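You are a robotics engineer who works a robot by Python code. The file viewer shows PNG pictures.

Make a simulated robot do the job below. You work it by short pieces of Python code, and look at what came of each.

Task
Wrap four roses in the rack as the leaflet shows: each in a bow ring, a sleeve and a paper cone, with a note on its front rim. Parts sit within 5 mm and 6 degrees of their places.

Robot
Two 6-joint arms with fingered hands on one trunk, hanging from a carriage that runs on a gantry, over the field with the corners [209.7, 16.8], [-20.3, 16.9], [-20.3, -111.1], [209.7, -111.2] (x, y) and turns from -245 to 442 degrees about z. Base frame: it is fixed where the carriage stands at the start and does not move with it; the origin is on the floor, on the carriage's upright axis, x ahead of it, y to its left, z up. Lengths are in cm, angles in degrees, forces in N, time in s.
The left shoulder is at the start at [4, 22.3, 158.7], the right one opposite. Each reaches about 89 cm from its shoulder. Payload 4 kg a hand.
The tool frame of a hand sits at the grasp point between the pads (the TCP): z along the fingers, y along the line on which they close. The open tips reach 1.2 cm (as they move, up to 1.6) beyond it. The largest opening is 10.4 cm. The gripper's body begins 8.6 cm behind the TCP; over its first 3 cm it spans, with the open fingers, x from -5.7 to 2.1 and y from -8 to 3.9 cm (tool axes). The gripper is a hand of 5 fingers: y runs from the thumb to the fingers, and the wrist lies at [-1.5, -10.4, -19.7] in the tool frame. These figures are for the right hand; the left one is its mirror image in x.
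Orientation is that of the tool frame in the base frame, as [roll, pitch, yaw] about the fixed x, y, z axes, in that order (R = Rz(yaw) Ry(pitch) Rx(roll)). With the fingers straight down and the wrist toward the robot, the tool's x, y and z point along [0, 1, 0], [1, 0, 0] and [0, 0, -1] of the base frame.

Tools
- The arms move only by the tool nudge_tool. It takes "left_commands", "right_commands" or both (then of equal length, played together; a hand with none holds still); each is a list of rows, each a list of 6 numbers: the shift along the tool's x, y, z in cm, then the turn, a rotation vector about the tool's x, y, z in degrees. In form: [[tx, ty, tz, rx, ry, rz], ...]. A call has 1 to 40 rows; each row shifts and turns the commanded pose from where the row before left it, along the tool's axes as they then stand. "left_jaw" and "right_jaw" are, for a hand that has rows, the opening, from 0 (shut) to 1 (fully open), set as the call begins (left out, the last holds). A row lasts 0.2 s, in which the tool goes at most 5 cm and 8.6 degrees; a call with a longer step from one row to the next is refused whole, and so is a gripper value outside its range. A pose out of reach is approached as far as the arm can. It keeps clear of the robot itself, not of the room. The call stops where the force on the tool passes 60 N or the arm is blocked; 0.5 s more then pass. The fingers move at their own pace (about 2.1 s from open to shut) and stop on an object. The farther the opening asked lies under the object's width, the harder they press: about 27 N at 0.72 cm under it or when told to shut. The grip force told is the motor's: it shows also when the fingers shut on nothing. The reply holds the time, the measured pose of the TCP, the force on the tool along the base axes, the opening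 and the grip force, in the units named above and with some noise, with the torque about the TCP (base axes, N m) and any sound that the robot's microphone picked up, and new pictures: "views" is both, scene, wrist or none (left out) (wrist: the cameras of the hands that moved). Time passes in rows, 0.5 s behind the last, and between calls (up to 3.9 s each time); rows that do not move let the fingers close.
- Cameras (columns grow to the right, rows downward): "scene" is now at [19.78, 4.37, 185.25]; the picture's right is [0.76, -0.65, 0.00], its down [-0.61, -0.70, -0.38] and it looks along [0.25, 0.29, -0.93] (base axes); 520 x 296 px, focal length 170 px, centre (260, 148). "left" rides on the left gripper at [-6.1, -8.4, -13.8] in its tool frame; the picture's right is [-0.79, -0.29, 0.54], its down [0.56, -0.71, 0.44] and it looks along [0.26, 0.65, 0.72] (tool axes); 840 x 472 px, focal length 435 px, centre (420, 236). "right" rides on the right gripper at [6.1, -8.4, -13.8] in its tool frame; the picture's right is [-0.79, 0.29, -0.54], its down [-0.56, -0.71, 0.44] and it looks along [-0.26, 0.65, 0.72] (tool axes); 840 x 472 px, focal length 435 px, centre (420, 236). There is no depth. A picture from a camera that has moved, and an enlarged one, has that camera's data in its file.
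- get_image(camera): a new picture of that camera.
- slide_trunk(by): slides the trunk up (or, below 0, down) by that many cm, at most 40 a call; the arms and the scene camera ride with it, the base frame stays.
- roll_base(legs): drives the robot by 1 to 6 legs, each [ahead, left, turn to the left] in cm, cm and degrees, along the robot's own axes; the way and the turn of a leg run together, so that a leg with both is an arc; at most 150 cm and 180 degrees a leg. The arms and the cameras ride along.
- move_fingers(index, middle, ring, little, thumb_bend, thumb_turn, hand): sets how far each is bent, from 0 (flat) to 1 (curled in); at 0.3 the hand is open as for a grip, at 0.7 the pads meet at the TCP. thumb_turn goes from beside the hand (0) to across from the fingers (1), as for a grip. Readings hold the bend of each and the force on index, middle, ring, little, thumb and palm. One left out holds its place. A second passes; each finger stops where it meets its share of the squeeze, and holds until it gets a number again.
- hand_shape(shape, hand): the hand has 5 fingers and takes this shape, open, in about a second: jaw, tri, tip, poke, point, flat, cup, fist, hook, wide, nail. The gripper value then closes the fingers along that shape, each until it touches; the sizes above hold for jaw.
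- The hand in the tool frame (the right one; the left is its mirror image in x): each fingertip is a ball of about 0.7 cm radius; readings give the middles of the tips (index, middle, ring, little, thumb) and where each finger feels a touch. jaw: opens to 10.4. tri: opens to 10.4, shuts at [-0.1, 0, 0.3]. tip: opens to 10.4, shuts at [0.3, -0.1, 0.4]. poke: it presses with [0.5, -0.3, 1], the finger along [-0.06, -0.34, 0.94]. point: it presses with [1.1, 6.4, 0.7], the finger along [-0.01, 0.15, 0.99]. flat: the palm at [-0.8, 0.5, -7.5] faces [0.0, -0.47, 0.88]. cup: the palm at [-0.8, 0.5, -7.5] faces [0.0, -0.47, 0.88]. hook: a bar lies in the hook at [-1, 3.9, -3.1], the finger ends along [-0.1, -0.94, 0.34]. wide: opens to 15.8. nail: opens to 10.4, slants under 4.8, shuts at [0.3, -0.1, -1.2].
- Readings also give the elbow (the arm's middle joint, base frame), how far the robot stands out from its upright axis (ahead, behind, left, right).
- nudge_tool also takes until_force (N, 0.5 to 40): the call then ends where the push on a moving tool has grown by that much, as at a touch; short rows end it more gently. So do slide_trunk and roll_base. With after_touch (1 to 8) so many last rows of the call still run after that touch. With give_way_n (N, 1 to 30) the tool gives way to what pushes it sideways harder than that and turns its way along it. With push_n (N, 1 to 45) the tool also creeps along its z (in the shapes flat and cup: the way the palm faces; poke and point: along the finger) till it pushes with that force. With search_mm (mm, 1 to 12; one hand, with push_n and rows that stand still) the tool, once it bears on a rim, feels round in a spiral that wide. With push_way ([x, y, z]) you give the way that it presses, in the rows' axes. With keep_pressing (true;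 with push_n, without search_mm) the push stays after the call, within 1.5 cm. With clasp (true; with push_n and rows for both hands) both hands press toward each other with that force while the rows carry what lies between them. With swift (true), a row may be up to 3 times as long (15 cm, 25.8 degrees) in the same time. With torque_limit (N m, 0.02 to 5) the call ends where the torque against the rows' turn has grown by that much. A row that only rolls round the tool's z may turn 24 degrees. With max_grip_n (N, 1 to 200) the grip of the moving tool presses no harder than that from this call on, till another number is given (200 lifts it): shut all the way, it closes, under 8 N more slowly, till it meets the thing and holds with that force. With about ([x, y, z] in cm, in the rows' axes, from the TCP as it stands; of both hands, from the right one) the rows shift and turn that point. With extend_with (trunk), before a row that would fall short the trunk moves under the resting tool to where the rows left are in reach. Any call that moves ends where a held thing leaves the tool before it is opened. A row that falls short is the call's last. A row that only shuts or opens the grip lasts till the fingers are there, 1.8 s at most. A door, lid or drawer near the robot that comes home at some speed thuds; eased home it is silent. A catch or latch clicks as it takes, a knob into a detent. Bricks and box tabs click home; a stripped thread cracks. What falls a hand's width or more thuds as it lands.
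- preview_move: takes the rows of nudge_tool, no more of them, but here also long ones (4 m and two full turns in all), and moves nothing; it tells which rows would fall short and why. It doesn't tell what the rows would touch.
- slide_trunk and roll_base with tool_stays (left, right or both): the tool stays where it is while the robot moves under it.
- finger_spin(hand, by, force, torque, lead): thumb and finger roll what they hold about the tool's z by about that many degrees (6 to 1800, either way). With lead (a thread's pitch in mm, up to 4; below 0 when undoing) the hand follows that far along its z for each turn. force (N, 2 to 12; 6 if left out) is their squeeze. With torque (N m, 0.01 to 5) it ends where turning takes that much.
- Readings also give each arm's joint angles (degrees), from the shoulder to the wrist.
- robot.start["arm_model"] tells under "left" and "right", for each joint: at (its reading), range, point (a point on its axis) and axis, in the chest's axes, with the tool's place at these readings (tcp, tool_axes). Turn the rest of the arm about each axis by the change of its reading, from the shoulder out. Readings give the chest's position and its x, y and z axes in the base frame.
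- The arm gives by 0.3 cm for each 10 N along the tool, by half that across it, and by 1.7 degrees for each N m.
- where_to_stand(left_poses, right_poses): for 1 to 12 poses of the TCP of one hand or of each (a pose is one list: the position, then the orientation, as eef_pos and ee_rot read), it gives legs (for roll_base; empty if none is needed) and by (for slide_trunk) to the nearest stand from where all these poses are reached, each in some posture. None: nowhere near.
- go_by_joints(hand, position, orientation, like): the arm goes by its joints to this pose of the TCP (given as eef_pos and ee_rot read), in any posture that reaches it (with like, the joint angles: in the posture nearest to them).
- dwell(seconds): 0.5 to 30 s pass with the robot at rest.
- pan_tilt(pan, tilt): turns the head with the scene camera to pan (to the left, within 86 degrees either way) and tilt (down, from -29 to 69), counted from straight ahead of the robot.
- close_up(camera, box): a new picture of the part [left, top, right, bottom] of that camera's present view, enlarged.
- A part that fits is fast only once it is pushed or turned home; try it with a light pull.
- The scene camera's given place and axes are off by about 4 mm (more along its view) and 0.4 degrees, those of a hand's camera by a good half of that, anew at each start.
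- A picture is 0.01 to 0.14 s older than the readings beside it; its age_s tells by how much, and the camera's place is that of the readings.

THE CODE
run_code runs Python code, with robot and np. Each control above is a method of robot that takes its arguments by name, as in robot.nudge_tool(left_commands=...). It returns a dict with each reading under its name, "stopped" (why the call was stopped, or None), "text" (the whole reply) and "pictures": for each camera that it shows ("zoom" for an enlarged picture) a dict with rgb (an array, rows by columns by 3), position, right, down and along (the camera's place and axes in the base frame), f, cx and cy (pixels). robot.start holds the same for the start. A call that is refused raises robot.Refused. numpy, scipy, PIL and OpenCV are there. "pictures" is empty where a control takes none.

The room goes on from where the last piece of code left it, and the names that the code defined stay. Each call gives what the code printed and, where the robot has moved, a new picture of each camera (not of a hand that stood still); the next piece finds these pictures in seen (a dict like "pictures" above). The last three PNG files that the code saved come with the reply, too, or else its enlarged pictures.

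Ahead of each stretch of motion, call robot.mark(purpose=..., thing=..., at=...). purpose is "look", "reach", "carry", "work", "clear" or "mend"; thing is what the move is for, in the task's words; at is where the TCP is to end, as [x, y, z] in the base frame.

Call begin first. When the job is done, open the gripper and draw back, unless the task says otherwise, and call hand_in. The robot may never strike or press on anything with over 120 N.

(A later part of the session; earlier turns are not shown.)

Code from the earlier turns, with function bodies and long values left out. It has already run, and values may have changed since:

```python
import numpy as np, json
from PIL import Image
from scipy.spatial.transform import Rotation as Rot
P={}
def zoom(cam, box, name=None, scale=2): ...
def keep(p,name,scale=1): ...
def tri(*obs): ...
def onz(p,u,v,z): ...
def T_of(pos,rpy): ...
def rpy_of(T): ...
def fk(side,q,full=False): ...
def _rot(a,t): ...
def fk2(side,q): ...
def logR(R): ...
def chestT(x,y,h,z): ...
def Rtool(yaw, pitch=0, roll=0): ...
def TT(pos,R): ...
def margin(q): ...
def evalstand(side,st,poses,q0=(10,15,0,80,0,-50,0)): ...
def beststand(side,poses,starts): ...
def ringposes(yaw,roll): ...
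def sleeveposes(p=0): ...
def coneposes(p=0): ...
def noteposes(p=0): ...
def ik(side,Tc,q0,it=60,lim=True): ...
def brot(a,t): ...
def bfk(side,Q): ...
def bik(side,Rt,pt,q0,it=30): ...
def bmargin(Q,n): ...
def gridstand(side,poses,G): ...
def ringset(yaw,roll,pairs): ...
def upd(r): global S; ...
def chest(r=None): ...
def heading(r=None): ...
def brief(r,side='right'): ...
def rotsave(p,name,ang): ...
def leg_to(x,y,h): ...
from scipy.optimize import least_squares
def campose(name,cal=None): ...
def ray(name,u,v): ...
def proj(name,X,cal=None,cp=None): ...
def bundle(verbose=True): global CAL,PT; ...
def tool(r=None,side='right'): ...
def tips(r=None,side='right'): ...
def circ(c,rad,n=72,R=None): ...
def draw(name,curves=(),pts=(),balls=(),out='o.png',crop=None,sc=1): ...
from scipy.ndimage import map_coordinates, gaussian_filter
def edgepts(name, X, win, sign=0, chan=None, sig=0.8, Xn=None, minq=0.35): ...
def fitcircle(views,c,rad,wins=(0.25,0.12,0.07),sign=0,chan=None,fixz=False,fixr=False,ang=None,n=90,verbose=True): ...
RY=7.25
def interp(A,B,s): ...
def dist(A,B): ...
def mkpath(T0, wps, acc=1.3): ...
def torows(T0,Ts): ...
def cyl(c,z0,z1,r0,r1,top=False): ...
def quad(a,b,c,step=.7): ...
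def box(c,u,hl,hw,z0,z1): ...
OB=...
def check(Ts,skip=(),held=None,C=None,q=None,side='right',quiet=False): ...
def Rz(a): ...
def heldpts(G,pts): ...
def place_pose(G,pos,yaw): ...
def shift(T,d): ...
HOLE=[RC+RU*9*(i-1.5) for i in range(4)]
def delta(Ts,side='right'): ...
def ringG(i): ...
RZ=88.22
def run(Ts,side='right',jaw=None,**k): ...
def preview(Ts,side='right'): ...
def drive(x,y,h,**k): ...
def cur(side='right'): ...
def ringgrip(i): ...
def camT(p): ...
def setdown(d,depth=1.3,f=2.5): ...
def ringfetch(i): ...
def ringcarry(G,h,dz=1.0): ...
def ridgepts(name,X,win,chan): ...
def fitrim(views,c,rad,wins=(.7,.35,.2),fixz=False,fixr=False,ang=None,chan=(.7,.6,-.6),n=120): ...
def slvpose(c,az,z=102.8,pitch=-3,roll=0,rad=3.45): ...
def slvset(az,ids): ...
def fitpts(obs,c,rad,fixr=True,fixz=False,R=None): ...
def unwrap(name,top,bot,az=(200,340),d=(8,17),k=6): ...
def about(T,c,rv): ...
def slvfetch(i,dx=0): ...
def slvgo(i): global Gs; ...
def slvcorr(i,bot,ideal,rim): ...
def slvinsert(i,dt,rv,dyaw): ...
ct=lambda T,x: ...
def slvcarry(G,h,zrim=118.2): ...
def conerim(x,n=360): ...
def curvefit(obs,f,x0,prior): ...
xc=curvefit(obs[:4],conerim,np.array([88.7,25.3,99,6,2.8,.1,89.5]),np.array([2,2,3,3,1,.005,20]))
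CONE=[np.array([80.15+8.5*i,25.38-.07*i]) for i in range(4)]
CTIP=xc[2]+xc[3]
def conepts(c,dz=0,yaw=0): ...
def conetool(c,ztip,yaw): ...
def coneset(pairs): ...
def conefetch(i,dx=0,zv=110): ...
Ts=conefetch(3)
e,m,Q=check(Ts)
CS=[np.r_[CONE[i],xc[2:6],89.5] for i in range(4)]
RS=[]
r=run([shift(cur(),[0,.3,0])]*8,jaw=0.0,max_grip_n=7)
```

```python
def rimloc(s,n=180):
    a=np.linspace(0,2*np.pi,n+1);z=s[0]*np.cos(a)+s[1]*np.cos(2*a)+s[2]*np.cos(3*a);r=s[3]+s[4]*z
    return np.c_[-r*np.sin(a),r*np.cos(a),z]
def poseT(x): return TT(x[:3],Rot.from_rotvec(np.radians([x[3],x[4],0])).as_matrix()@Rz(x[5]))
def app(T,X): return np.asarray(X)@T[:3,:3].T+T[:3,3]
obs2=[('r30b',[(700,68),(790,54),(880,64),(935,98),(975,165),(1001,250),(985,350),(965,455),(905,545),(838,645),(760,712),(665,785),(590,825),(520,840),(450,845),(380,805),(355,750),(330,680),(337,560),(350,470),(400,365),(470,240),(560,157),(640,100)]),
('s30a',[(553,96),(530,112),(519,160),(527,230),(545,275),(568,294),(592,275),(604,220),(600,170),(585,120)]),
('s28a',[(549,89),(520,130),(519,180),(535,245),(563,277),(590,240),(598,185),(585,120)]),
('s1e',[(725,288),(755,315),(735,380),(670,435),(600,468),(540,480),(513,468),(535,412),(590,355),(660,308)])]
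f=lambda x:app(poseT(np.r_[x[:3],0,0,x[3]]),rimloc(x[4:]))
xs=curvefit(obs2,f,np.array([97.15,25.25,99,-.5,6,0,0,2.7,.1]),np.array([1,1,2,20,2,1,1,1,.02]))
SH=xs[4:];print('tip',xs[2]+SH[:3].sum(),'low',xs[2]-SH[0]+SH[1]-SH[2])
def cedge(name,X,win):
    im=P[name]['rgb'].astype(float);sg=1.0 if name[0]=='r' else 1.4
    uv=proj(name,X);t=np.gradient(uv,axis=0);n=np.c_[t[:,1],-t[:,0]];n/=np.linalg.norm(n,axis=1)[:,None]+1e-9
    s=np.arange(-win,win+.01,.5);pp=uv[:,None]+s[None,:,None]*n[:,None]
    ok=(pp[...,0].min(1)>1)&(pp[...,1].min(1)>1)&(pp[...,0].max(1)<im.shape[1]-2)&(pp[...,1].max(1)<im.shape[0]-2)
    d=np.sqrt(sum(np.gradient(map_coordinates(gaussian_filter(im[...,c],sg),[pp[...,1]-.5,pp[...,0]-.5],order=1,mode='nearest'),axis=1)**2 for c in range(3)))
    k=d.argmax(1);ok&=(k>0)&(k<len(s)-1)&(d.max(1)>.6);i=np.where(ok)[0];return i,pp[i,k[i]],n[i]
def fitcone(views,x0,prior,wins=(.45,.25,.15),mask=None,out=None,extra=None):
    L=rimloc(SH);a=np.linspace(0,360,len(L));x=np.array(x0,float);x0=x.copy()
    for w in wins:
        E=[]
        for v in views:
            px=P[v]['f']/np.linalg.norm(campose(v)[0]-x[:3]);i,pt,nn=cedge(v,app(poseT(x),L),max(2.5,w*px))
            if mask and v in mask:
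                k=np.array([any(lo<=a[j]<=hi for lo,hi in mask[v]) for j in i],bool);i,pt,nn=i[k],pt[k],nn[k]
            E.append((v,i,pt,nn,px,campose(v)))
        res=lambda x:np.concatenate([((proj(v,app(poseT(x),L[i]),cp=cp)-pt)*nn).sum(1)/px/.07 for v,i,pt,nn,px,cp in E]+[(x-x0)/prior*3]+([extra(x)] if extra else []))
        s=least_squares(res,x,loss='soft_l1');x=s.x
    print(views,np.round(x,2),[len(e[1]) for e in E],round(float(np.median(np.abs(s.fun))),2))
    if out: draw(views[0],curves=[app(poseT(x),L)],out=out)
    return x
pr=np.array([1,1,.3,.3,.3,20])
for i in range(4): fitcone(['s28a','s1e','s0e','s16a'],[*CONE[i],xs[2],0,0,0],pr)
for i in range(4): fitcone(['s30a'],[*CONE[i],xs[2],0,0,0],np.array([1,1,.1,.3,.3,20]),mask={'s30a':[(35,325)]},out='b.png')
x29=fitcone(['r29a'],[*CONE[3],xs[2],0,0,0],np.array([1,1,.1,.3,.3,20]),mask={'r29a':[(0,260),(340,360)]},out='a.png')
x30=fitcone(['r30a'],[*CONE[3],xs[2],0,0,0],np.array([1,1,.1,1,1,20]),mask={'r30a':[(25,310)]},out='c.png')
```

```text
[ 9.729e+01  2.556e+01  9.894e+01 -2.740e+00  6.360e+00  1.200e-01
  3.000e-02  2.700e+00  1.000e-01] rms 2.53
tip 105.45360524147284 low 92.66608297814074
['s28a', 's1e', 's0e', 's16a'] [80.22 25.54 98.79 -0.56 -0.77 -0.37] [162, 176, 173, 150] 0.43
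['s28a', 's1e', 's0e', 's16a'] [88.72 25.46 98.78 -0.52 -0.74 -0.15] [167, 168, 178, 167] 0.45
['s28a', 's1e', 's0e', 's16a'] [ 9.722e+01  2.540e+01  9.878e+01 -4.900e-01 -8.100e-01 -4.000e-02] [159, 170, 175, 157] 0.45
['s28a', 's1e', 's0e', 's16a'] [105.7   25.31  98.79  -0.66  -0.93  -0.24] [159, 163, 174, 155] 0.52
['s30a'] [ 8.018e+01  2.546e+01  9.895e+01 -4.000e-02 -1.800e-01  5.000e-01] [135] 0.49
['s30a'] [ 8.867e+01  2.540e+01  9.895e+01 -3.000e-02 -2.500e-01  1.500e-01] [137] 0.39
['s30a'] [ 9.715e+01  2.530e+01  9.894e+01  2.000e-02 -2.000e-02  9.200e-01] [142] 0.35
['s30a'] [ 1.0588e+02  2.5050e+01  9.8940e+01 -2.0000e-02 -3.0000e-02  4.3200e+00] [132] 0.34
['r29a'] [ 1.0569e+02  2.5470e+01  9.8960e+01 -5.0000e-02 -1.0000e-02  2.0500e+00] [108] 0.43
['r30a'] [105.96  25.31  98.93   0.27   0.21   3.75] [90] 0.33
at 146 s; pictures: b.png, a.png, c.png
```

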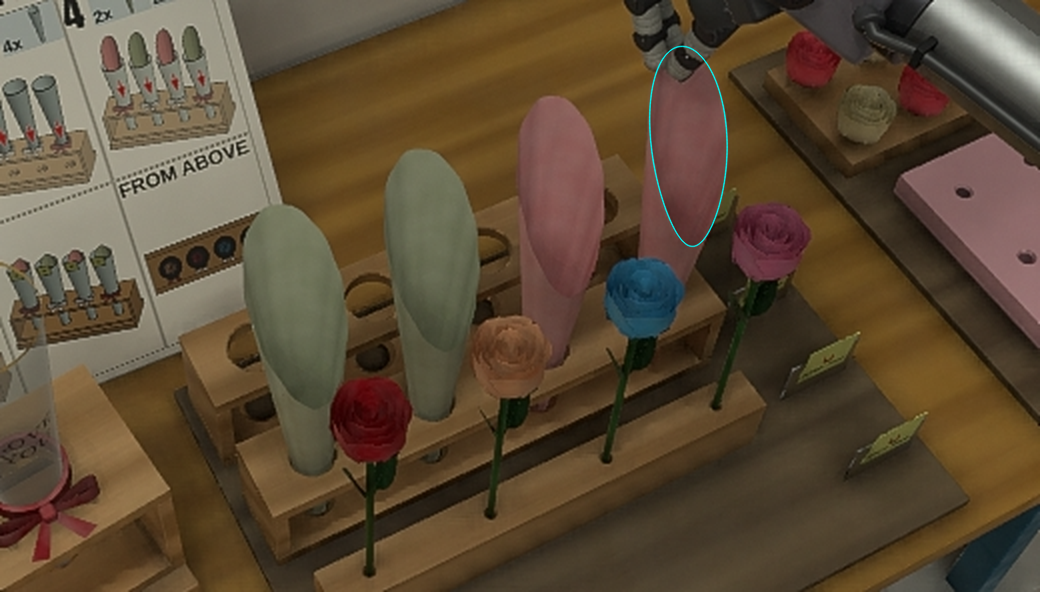

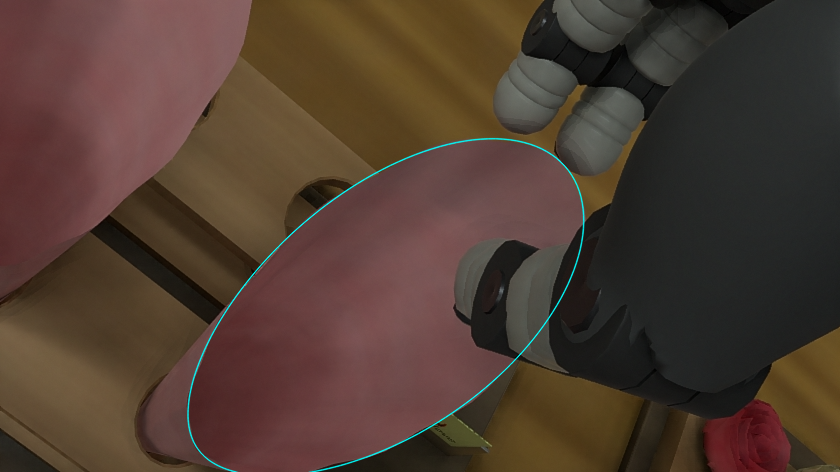

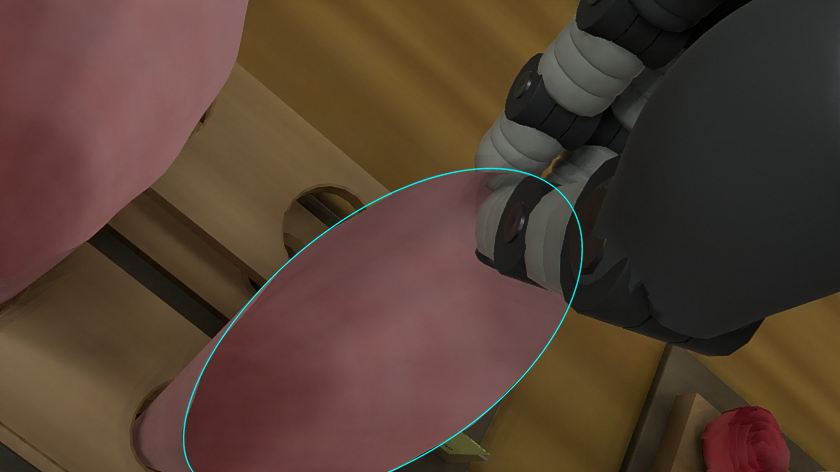

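```python
np.set_printoptions(suppress=True)
ZC=98.85;ZB=77.2;CL=ZC-ZB
CH=[(0,0,-CL+d,.6+.097*d) for d in (.6,3,6,9,12,15,18)]
def conecarry(G,i,h,zb=99):
    T0=cur();Tt=place_pose(G,[*HOLE[h],108.3+CL],RY);Te=place_pose(G,[*HOLE[h],zb+CL],RY);x0=T0[0,3]
    w1=shift(T0,[0,0,11.5]);w2=interp(T0,Tt,.3);w2[:3,3]=[x0-4,T0[1,3]+8,T0[2,3]+19]
    w3=interp(T0,Tt,.75);w3[:3,3]=[min(x0-12,74),T0[1,3]+7,Tt[2,3]+.3]
    return mkpath(T0,[(shift(T0,[0,0,3]),1.3,1),(w1,2.8,3),(w2,3.4,5),(w3,3.8,7),(shift(Tt,[0,0,.6]),3.6,2.8),(Te,2.2,0)],acc=.8)
def conego(i,h,x,yaw):
    global Gc
    Gc=np.linalg.inv(cur())@TT([x[0],x[1],ZC],Rz(yaw))
    Ts=conecarry(Gc,i,h);e,m,Q=check(Ts,skip=['cone%d'%i,'conestand'],held=heldpts(Gc,CH));preview(Ts)
    return Ts,e,m
Ts,e,m=conego(3,2,[105.85,25.1],2)
```

```text
rows 28 ikerr 0.01 margin 8 maxstep 11.0 qend [61.0, -14.0, 0.0, 67.0, -16.0, -94.0, 10.0] near []
every row is in reach
right fingertips at the last pose, as now bent (base frame): [[53.5, 31.9, 125.9], [55.1, 32.2, 125.9], [56.8, 31.8, 132.5], [58.4, 31.9, 133.1], [54.4, 30.9, 126.1]]
at 146 s; pictures: scene
```

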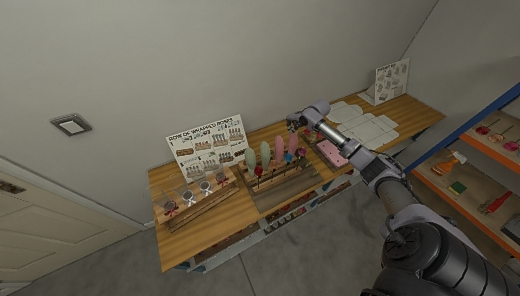

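```python
Ts=conecarry(Gc,3,2,106.8);e,m,Q=check(Ts,skip=['cone3','conestand'],held=heldpts(Gc,CH));assert e<.05 and m>3
robot.mark(purpose='carry',thing='pink paper cone',at=place_pose(Gc,[*HOLE[2],ZC+1.5],RY)[:3,3].tolist())
r=run(Ts);print(r['right_fingertips']);del OB['cone3']
zoom('right',[150,230,570,470],'r31a',1)
zoom('scene',[150,90,240,200],'s31a',2)
T=tool()@Gc;print(np.round(T[:3,3],2))
```

```text
rows 25 ikerr 0.01 margin 8 maxstep 11.0 qend [71.0, -14.0, 0.0, 63.0, -15.0, -100.0, 10.0] near []
t 151.7 stop None pos [54.32, 31.68, 134.16] rot [-178.6, 0.2, -165.9] F [0.0, -0.4, 0.2] w 0.02 g 7.4 ff [3.5, 2.5, 0.0, 0.1, 5.9, 0.1] chest [63.44, -40.19, 142.0] 109.96
   err [ 0.1  -0.03 -0.04] [ 0.1 -0.2 -0.1]
[[0.61, 0.43, 0.5], [-0.96, 0.32, 0.42], [-2.71, -0.53, -6.48], [-4.29, -0.79, -6.96], [-0.04, -0.78, 0.28]]
[ 54.98  28.14 128.41]
at 152 s; pictures: scene, right, r31a.png, s31a.png
```

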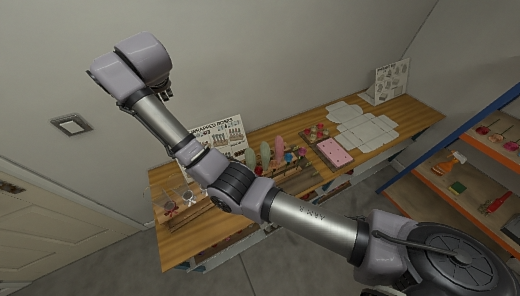

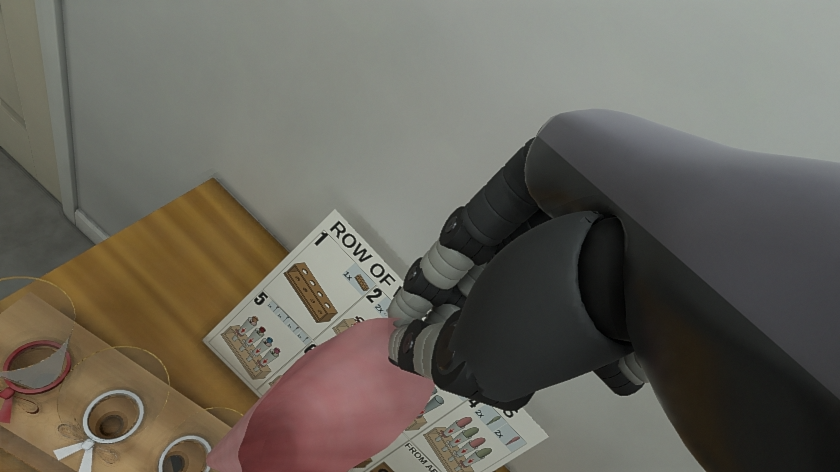

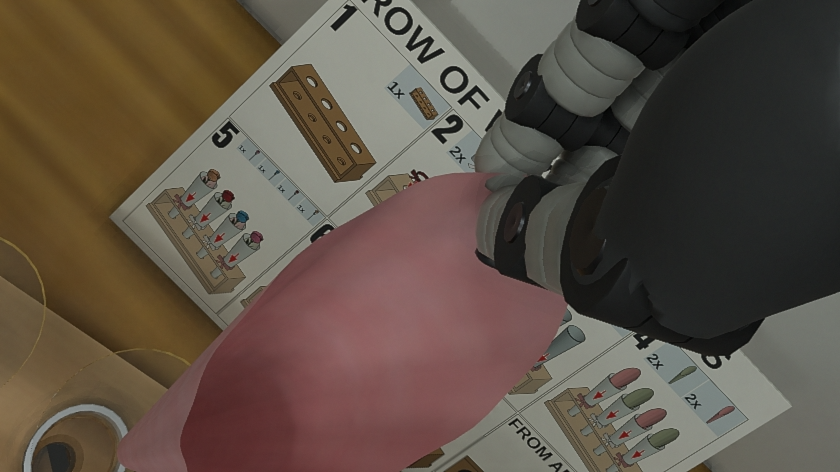

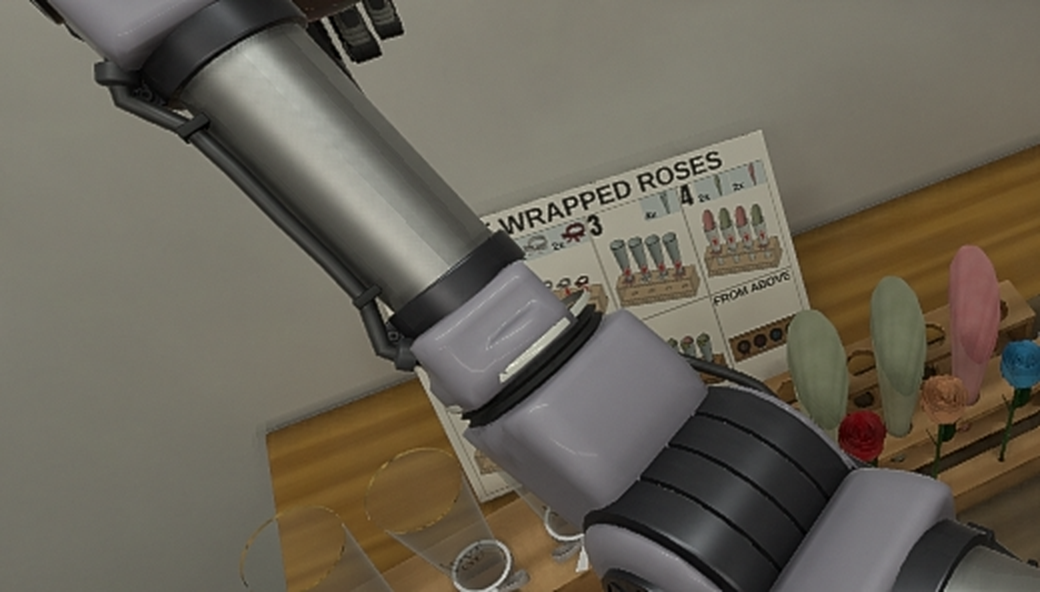

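```python
def conemeas(n,h,botpx):
    T=tool()@Gc;zb=T[2,3]-CL
    ex=lambda x:(proj(n,app(poseT(x),[[0,0,-CL]])[0])-botpx)/.7
    x=fitcone([n],[*T[:3,3],0,0,RY],np.array([1,1,.05,3,3,20]),mask={n:[(25,310)]},out='a.png',extra=ex)
    b=app(poseT(x),[[0,0,-CL]])[0];print('mid',np.round(x[:2]-HOLE[h],2),'bottom',np.round(b[:2]-HOLE[h],2),round(b[2],1),'yaw',round(x[5],1));return x,b
x,b=conemeas('r31a',2,(130,452))
print(proj('r31a',[*HOLE[2],106.8]))
```

```text
['r31a'] [ 54.96  28.72 128.4   -2.12   0.48   4.34] [85] 0.5
mid [0.1  0.56] bottom [-0.08 -0.24] 106.8 yaw 4.3
[136.70098306 447.75540266]
at 152 s; pictures: a.png
```

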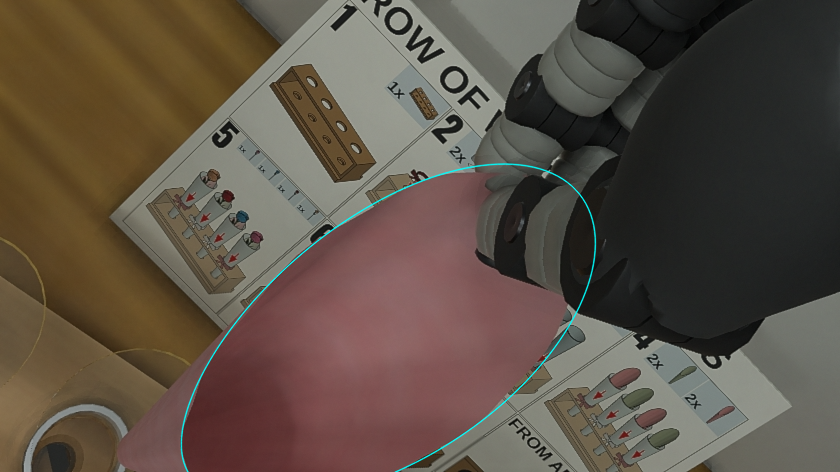

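```python
def coneinsert(h,zb0,rv=(0,0,0),dyaw=0,dt=(0,0),zfast=85):
    T0=cur();c=np.array([*HOLE[h],zb0+CL+5]);T1=about(about(shift(T0,[*dt,0]),c,rv),c,[0,0,dyaw])
    Ts=mkpath(T0,[(shift(T1,[0,0,-3]),2,1.5),(shift(T1,[0,0,zfast-zb0]),2.6,0)],acc=.7);e,m,Q=check(Ts);assert e<.05
    r=run(Ts)
    T0=cur();r=run(mkpath(T0,[(shift(T0,[0,0,77.9-zfast]),.5,0)]),until_force=1.5);print(r['right_fingertips'],r['right_touch'],'bottom',np.round((tool()@Gc)[2,3]-CL,2))
coneinsert(2,106.8,rv=(.6,0,0),dt=(-.08,0))
zoom('right',[150,230,570,470],'r32a',1)
```

```text
rows 12 ikerr 0.0 margin 8 maxstep 3.0 qend [48.0, -14.0, 0.0, 65.0, -18.0, -78.0, 11.0] near []
t 154.5 stop None pos [54.12, 31.53, 112.3] rot [-179.1, 0.1, -165.7] F [0.1, 0.1, -0.3] w 0.02 g 7.2 ff [3.4, 2.5, 0.0, 0.0, 5.9, 0.0] chest [63.44, -40.19, 142.0] 109.96
   err [-0.02 -0.17 -0.13] [0.  0.1 0.1]
t 158.1 stop stopped in row 15 (right hand): the force on the tool changed by as much as was asked; the commanded pose now lies on the row's line, as far along as the tool got pos [54.22, 31.53, 105.88] rot [-179.1, 0.1, -165.7] F [0.0, -0.9, 0.8] w 0.02 g 7.3 ff [3.8, 2.7, 0.0, 0.0, 6.5, 0.0] chest [63.43, -40.18, 142.0] 109.96
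[[0.61, 0.43, 0.5], [-1.0, 0.26, 0.35], [-2.68, -0.45, -6.53], [-4.29, -0.68, -7.08], [-0.04, -0.78, 0.28]] [[0.59, -0.02, 0.46], [-0.95, -0.2, 0.3], None, None, [-0.07, -0.2, 0.3]] bottom 78.45
at 158 s; pictures: scene, right, r32a.png
```

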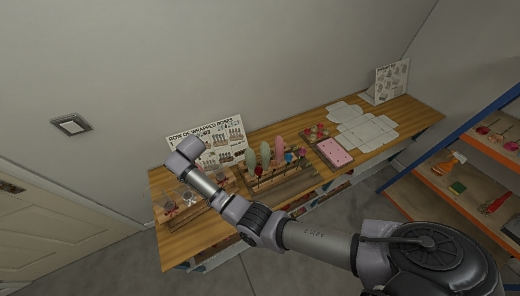

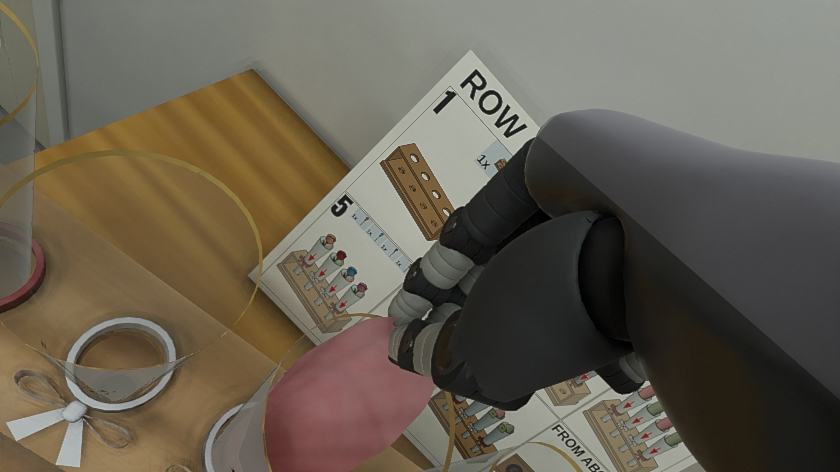

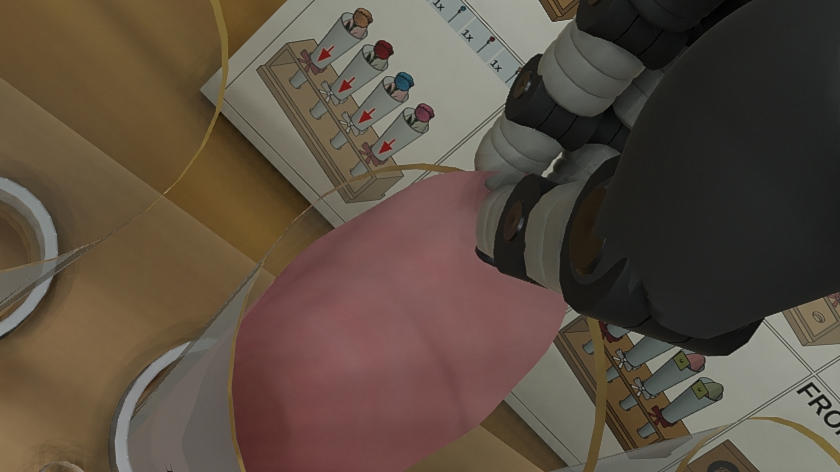

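```python
x=fitpts([('r32a',[(232,400),(235,345),(245,295),(270,250),(310,207),(360,177),(410,166),(455,171),(596,330),(602,380),(599,430),(238,455)])],[*HOLE[2],105.2],3.59)
x=fitpts([('r32a',[(232,400),(235,345),(245,295),(270,250),(310,207),(360,177),(410,166),(455,171),(596,330),(602,380),(599,430),(238,455)])],[*HOLE[2],105.2],3.59,fixz=True)
print(HOLE[2],np.round(tips()[[0,1,4]],2))
P['r32']=seen['right'];x=fitrim(['r32'],[*HOLE[1],105.2],3.59,wins=(.5,.2,.12),fixr=True,fixz=True,chan=(.5,.5,-1));print(HOLE[1])
```

```text
[ 54.96  28.39 105.07   3.59] [ 0.03  0.02 -0.04 -0.01  0.01  0.01 -0.    0.   -0.    0.   -0.   -0.02]
[ 54.95  28.33 105.2    3.59] [ 0.05  0.04 -0.03 -0.01  0.02  0.01  0.    0.01  0.04  0.05  0.05  0.01]
[54.86402227 28.15789536] [[ 53.53  31.79 105.37]
 [ 55.13  32.02 105.53]
 [ 54.45  30.78 105.61]]
['r32'] [ 45.94  27.15 105.2    3.59] [59] 0.55
[45.93597773 27.02210464]
at 158 s; pictures: none, as the robot has not moved
```

```python
OB['rc2']=conepts(HOLE[2],1.4,RY)
CTIP=105.15
def conetool(c,ztip,yaw):
    R=Rtool(97.5+yaw,-1.2,0);a=np.radians(90+yaw)
    return TT(np.array([c[0]+3.45*np.cos(a),c[1]+3.45*np.sin(a),ztip-.5])+R[:,0]*.15,R)
def conefetch(i,dx=0,zv=110.5):
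    T0=cur();Tg=shift(conetool(CONE[i],CTIP,-.5),[-dx,0,0]);w1=T0.copy();w1[2,3]=zv;w2=Tg.copy();w2[2,3]=zv
    return [shift(T0,[0,0,.05]),shift(T0,[0,0,.15])]+mkpath(shift(T0,[0,0,.15]),[(w1,1.6,2.2),(w2,4.3,3)]+([(Tg,1.3,0)] if dx==0 else []))
Ts=conefetch(1);e,m,Q=check(Ts,skip=['rc2']);assert e<.05 and m>3
robot.mark(purpose='reach',thing='green paper cone',at=Ts[-1][:3,3].tolist())
r=run(Ts,jaw=0.22);print(np.round(tips()[[0,1,4]],2))
zoom('right',[150,230,570,470],'r33a',1)
x33=fitcone(['r33a'],[*CONE[1],ZC,0,0,0],np.array([1,1,.1,.3,.3,20]),mask={'r33a':[(0,260),(340,360)]})
zoom('scene',[165,150,240,205],'s33a',2)
x=fitcone(['s33a'],[*HOLE[2],ZC+1.25,0,0,RY],np.array([1,1,.1,.3,.3,20]),out='a.png');print(HOLE[2])
```

```text
rows 17 ikerr 0.0 margin 9 maxstep 7.0 qend [19.0, 30.0, 0.0, 93.0, 22.0, -77.0, 14.0] near []
t 163.0 stop None pos [88.58, 28.81, 104.67] rot [-178.8, 0.2, -172.9] F [-0.3, -0.9, 0.4] w 2.26 g 0.2 ff [0.1, 0.0, 0.1, 0.1, 0.0, 0.0] chest [63.44, -40.19, 142.0] 109.96
   err [0.05 0.07 0.02] [ 0.  -0.2  0.1]
[[ 87.66  30.53 104.24]
 [ 89.36  30.72 104.24]
 [ 88.87  26.88 104.42]]
['r33a'] [88.69 25.64 98.84  0.02 -0.01  1.4 ] [89] 0.4
['s33a'] [ 54.82  27.96 100.09   1.28   0.02   9.39] [153] 0.6
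[54.86402227 28.15789536]
at 163 s; pictures: scene, right, r33a.png, s33a.png, a.png
```

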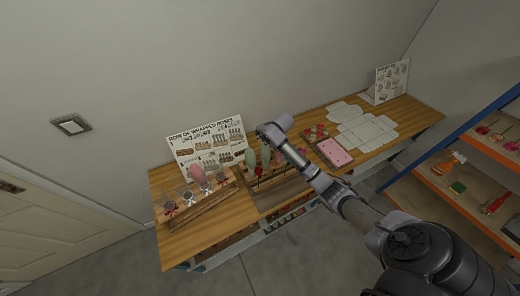

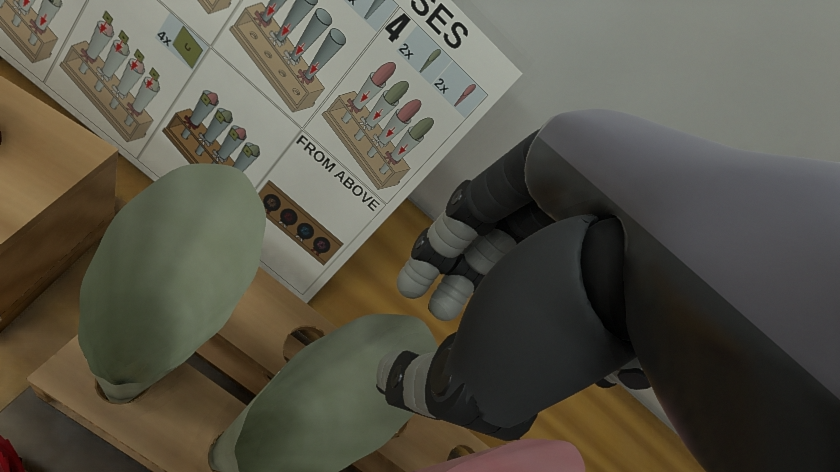

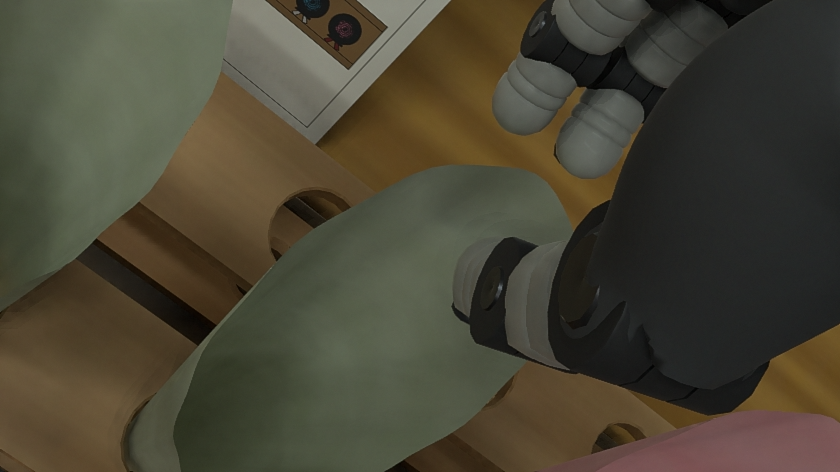

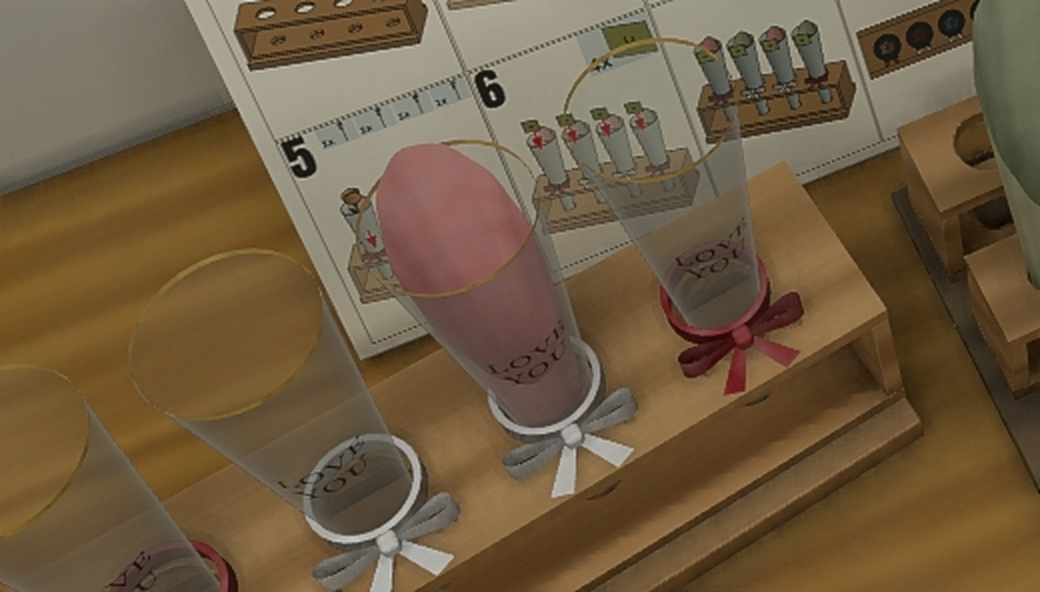

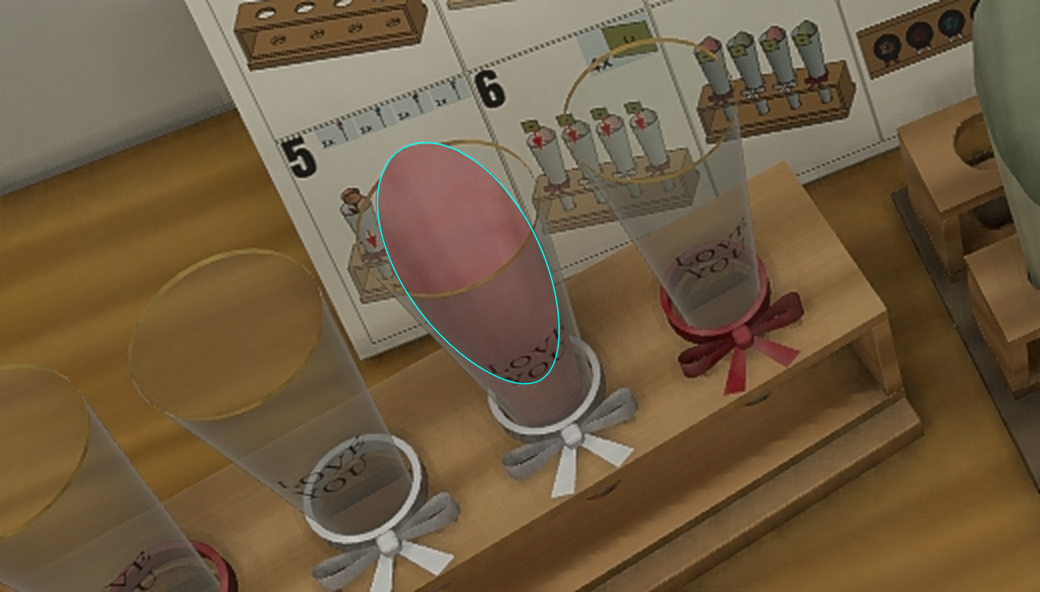

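```python
r=run([cur()]*4,jaw=0.0,max_grip_n=7);print(r['right_fingertips'],r['right_touch'])
zoom('right',[150,230,570,470],'r34a',1)
x34=fitcone(['r34a'],[*CONE[1],ZC,0,0,0],np.array([1,1,.1,.5,.5,20]),mask={'r34a':[(25,310)]},out='a.png')
```

```text
t 164.9 stop None pos [88.56, 28.8, 104.66] rot [-178.8, 0.1, -173.0] F [-0.6, 0.0, -0.8] w 0.02 g 6.9 ff [3.7, 2.2, 0.0, 0.1, 5.8, 0.1] chest [63.44, -40.19, 142.0] 109.96
   err [0.03 0.06 0.01] [ 0.  -0.1  0. ]
[[0.62, 0.27, 0.48], [-0.96, 0.27, 0.37], [-2.52, -0.68, -6.21], [-4.16, -1.06, -6.65], [-0.03, -0.94, 0.36]] [[0.57, -0.24, 0.49], [-0.92, -0.25, 0.23], None, None, [0.01, -0.39, 0.31]]
['r34a'] [88.95 25.49 98.85 -0.    0.08  4.54] [83] 0.39
at 165 s; pictures: scene, right, r34a.png, a.png
```

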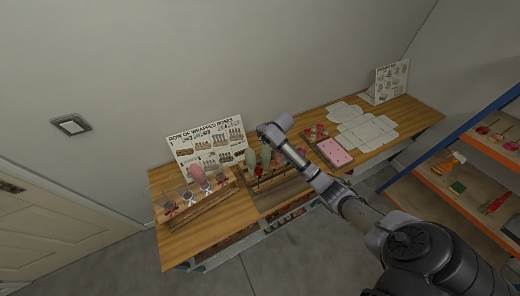

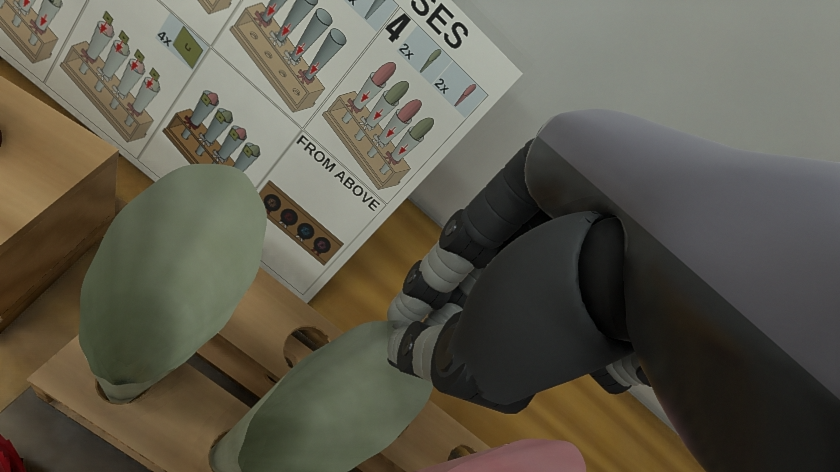

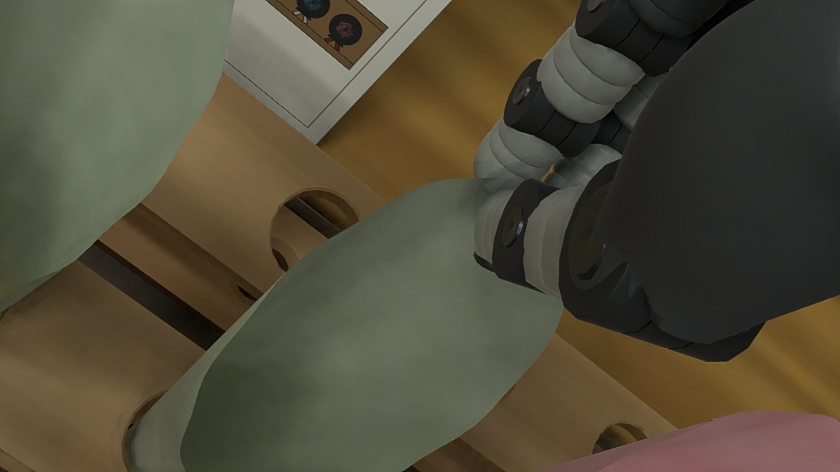

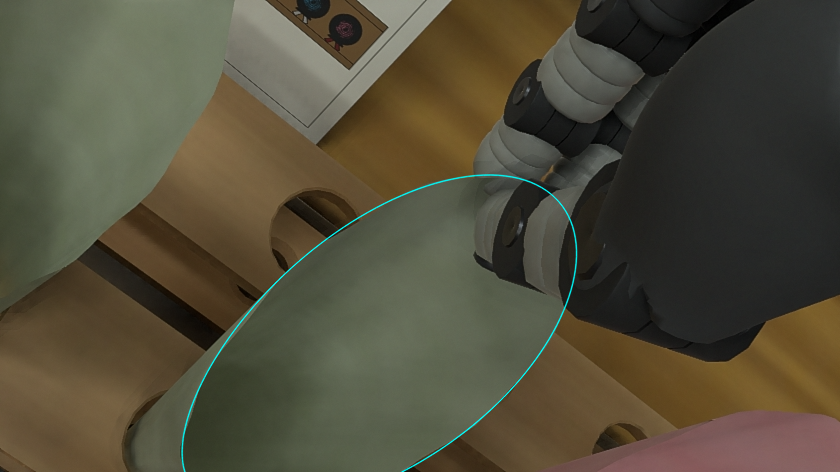

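```python
def conego(i,h,x,yaw,zb=100):
    global Gc
    Gc=np.linalg.inv(cur())@TT([x[0],x[1],ZC],Rz(yaw))
    Ts=conecarry(Gc,i,h,zb);e,m,Q=check(Ts,skip=['cone%d'%i,'conestand'],held=heldpts(Gc,CH));assert e<.05 and m>3
    robot.mark(purpose='carry',thing=('green' if i<2 else 'pink')+' paper cone',at=place_pose(Gc,[*HOLE[h],ZC+1.3],RY)[:3,3].tolist())
    r=run(Ts);print(r['right_fingertips']);del OB['cone%d'%i]
    n='r_c%d'%h;zoom('right',[150,230,570,470],n,1);T=tool()@Gc
    draw(n,curves=[app(T,rimloc(SH)),circ([*HOLE[h],zb],.6),circ([*HOLE[h],105.2],3.59)],out='a.png')
conego(1,3,CONE[1]+[.2,-.12],3.5)
```

```text
rows 21 ikerr 0.01 margin 8 maxstep 7.0 qend [59.0, -5.0, 0.0, 76.0, -10.0, -100.0, 8.0] near []
t 169.5 stop None pos [63.12, 33.0, 127.44] rot [-178.8, 0.3, -169.5] F [0.7, -0.6, -0.9] w 0.02 g 6.8 ff [4.4, 2.2, 0.0, 0.0, 6.5, 0.1] chest [63.44, -40.19, 142.0] 109.96
   err [-0.12  0.18 -0.01] [ 0.1 -0.3 -0.2]
[[0.62, 0.27, 0.48], [-0.96, 0.27, 0.37], [-2.72, -0.42, -6.48], [-4.27, -0.66, -7.05], [0.14, -0.9, 0.28]]
at 170 s; pictures: scene, right, r_c3.png, a.png
```

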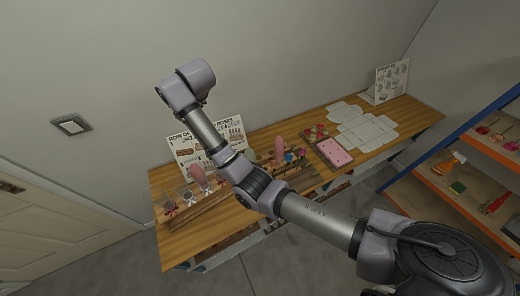

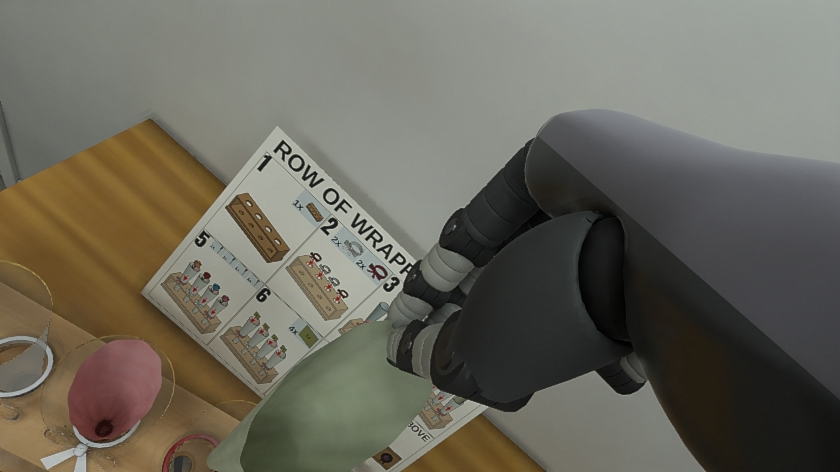

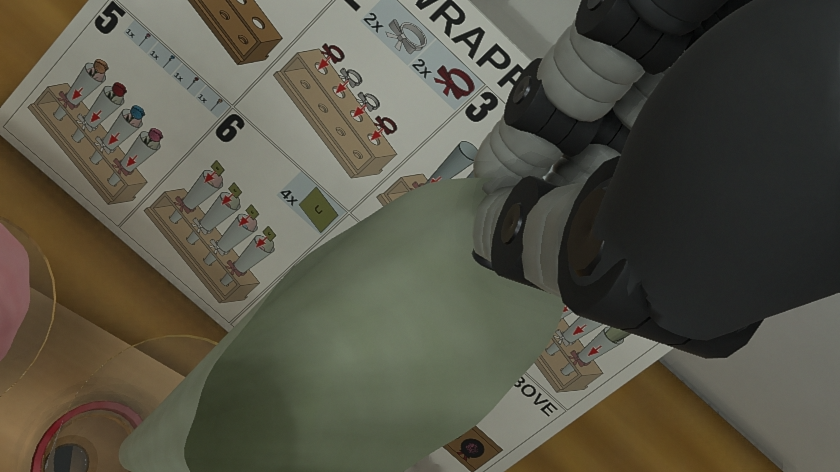

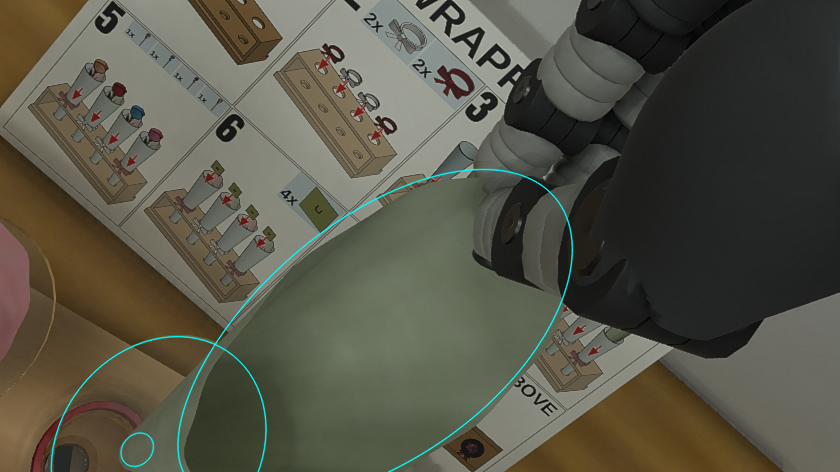

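```python
zoom('right',[20,320,220,472],'r35b',1)
x=fitcone(['r35b','s33a'],[*HOLE[2],ZC+1.25,0,0,RY],np.array([1,1,1,2,2,20]),out='a.png');print(HOLE[2])
db=(np.array([*HOLE[3],100])-onz('r_c3',132,457,100))[:2]+[0,.15];print(db)
coneinsert(3,100,rv=np.degrees([db[1]/26.6,-db[0]/26.6,0]),dt=(.05,-.1),dyaw=-.7,zfast=83)
zoom('right',[150,230,570,470],'r36a',1)
```

```text
['r35b', 's33a'] [ 54.85  27.83 100.37   0.28  -0.17   9.96] [163, 134] 0.71
[54.86402227 28.15789536]
[-0.01793318  0.45368608]
rows 10 ikerr 0.01 margin 16 maxstep 3.0 qend [42.0, -5.0, 0.0, 74.0, -11.0, -80.0, 10.0] near []
t 171.9 stop None pos [63.29, 33.01, 110.47] rot [-179.8, 0.6, -170.0] F [-0.3, -0.4, -0.3] w 0.02 g 6.8 ff [4.4, 2.3, 0.0, 0.0, 6.6, 0.0] chest [63.44, -40.18, 142.0] 109.96
   err [-0.04  0.3  -0.04] [ 0.1 -0.4 -0. ]
t 174.7 stop stopped in row 11 (right hand): the force on the tool changed by as much as was asked; the commanded pose now lies on the row's line, as far along as the tool got pos [63.26, 32.88, 105.97] rot [-179.9, 0.6, -170.0] F [-0.4, 0.6, 1.5] w 0.02 g 6.8 ff [4.7, 2.4, 0.0, 0.0, 6.8, 0.1] chest [63.44, -40.18, 142.0] 109.96
[[0.62, 0.27, 0.48], [-0.91, 0.32, 0.36], [-2.72, -0.42, -6.48], [-4.27, -0.66, -7.05], [-0.02, -0.85, 0.25]] [[0.55, -0.21, 0.35], [-1.01, -0.26, 0.3], None, None, [0.05, -0.31, 0.33]] bottom 78.45
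at 175 s; pictures: scene, right, r35b.png, a.png, r36a.png
```

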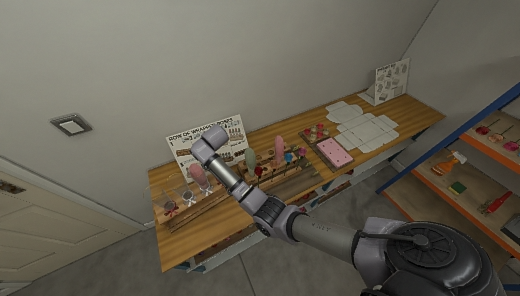

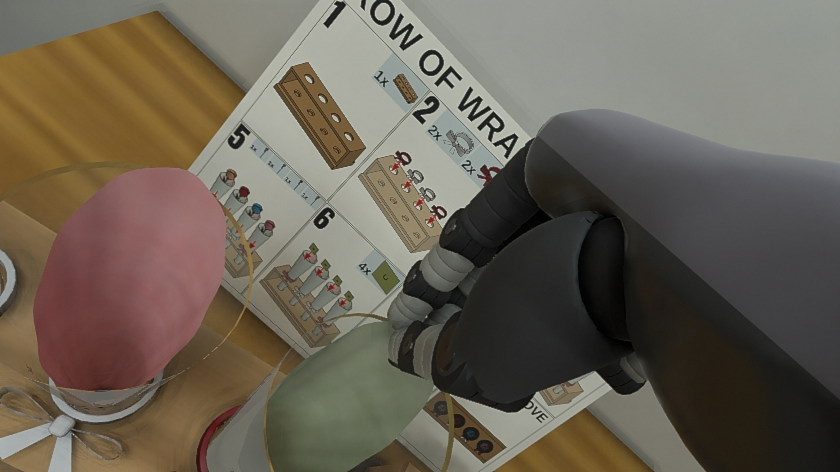

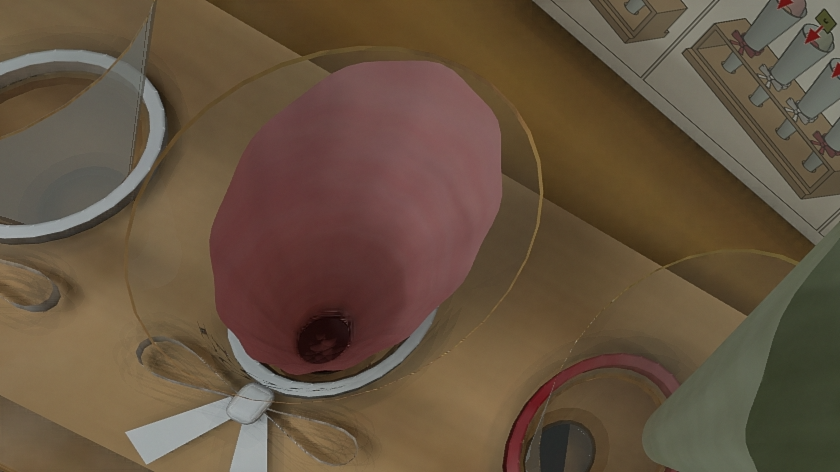

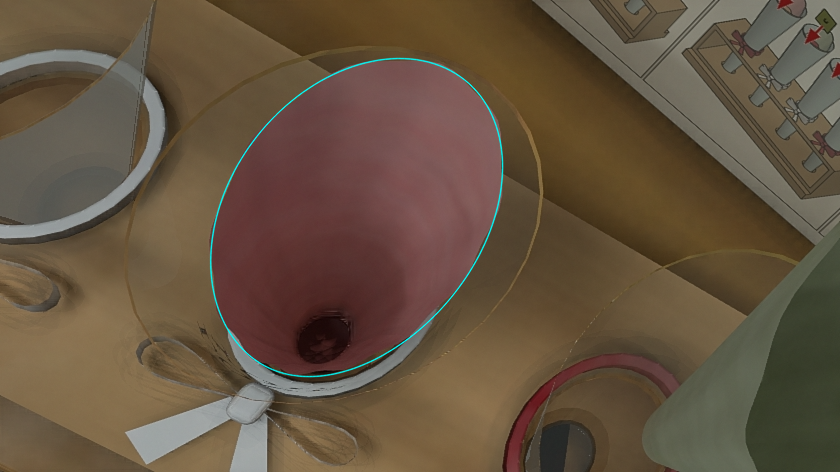

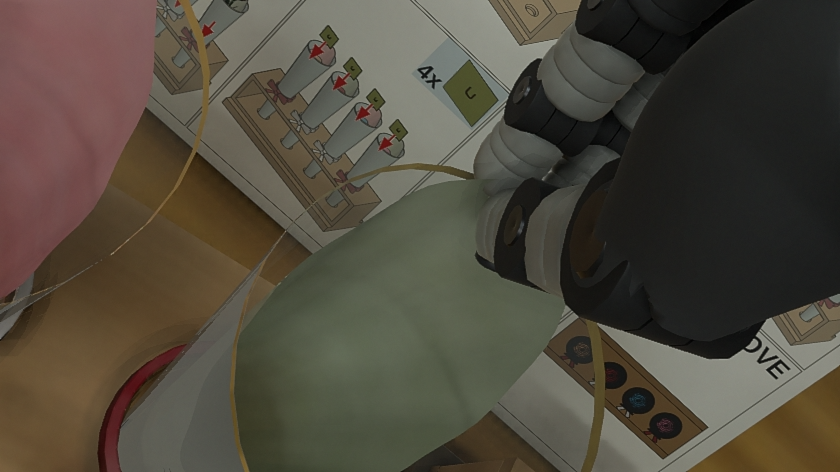

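```python
print('cone bottom',onz('r35b',325,337,78.6)[:2]-HOLE[2])
x=fitrim(['r35b'],[*HOLE[2],105.2],3.59,wins=(.5,.2,.12),fixr=True,fixz=True,chan=(.5,.5,-1));print(x[:2]-HOLE[2])
x=fitcircle(['r35b'],[*HOLE[2],RZ+1.2],2.6,sign=-1,chan=[-.5,0,1],ang=(235,340),fixr=True,fixz=True);print(x[:2]-HOLE[2])
x=fitcone(['r35b'],[*HOLE[2],ZC+1.25,0,0,RY],np.array([1,1,.02,.5,.5,20]));print(x[:2]-HOLE[2])
zoom('right',[0,140,290,420],'r36b',1)
x=fitcone(['r36b'],[*HOLE[2],ZC+1.25,0,0,RY],np.array([1,1,.02,.5,.5,20]),out='a.png');print(x[:2]-HOLE[2])
x=fitrim(['r36b'],[*HOLE[2],105.2],3.59,wins=(.5,.2,.12),fixr=True,fixz=True,chan=(.5,.5,-1));print(x[:2]-HOLE[2])
x=fitcone(['r36a'],[*HOLE[3],ZC+1.25,0,0,RY],np.array([1,1,.02,.5,.5,20]),mask={'r36a':[(25,100),(230,310)]});print(x[:2]-HOLE[3])
x=fitrim(['r36a'],[*HOLE[3],105.2],3.59,wins=(.5,.2,.12),fixr=True,fixz=True,chan=(.5,.5,-1));print(x[:2]-HOLE[3])
```

```text
cone bottom [-0.22402227 -0.13789536]
['r35b'] [ 54.88  28.14 105.2    3.59] [106] 0.24
[ 0.01894942 -0.01731541]
['r35b'] [54.84 28.2  89.42  2.6 ] n [89] med 0.41
[-0.02661352  0.04577758]
['r35b'] [ 54.96  27.86 100.1   -0.22  -0.6   16.07] [176] 0.72
[ 0.09652737 -0.29945765]
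['r36b'] [ 54.95  28.1  100.1    0.04  -0.11  11.81] [166] 0.65
[ 0.08787904 -0.05558235]
['r36b'] [ 54.93  28.39 105.2    3.59] [72] 0.39
[0.07058953 0.23709518]
['r36a'] [ 63.54  29.27 100.1    0.06   0.16  -1.36] [52] 0.56
[-0.24742365 -0.02832702]
['r36a'] [ 63.92  29.6  105.2    3.59] [51] 0.22
[0.13232987 0.30621123]
at 175 s; pictures: r36b.png, a.png
```

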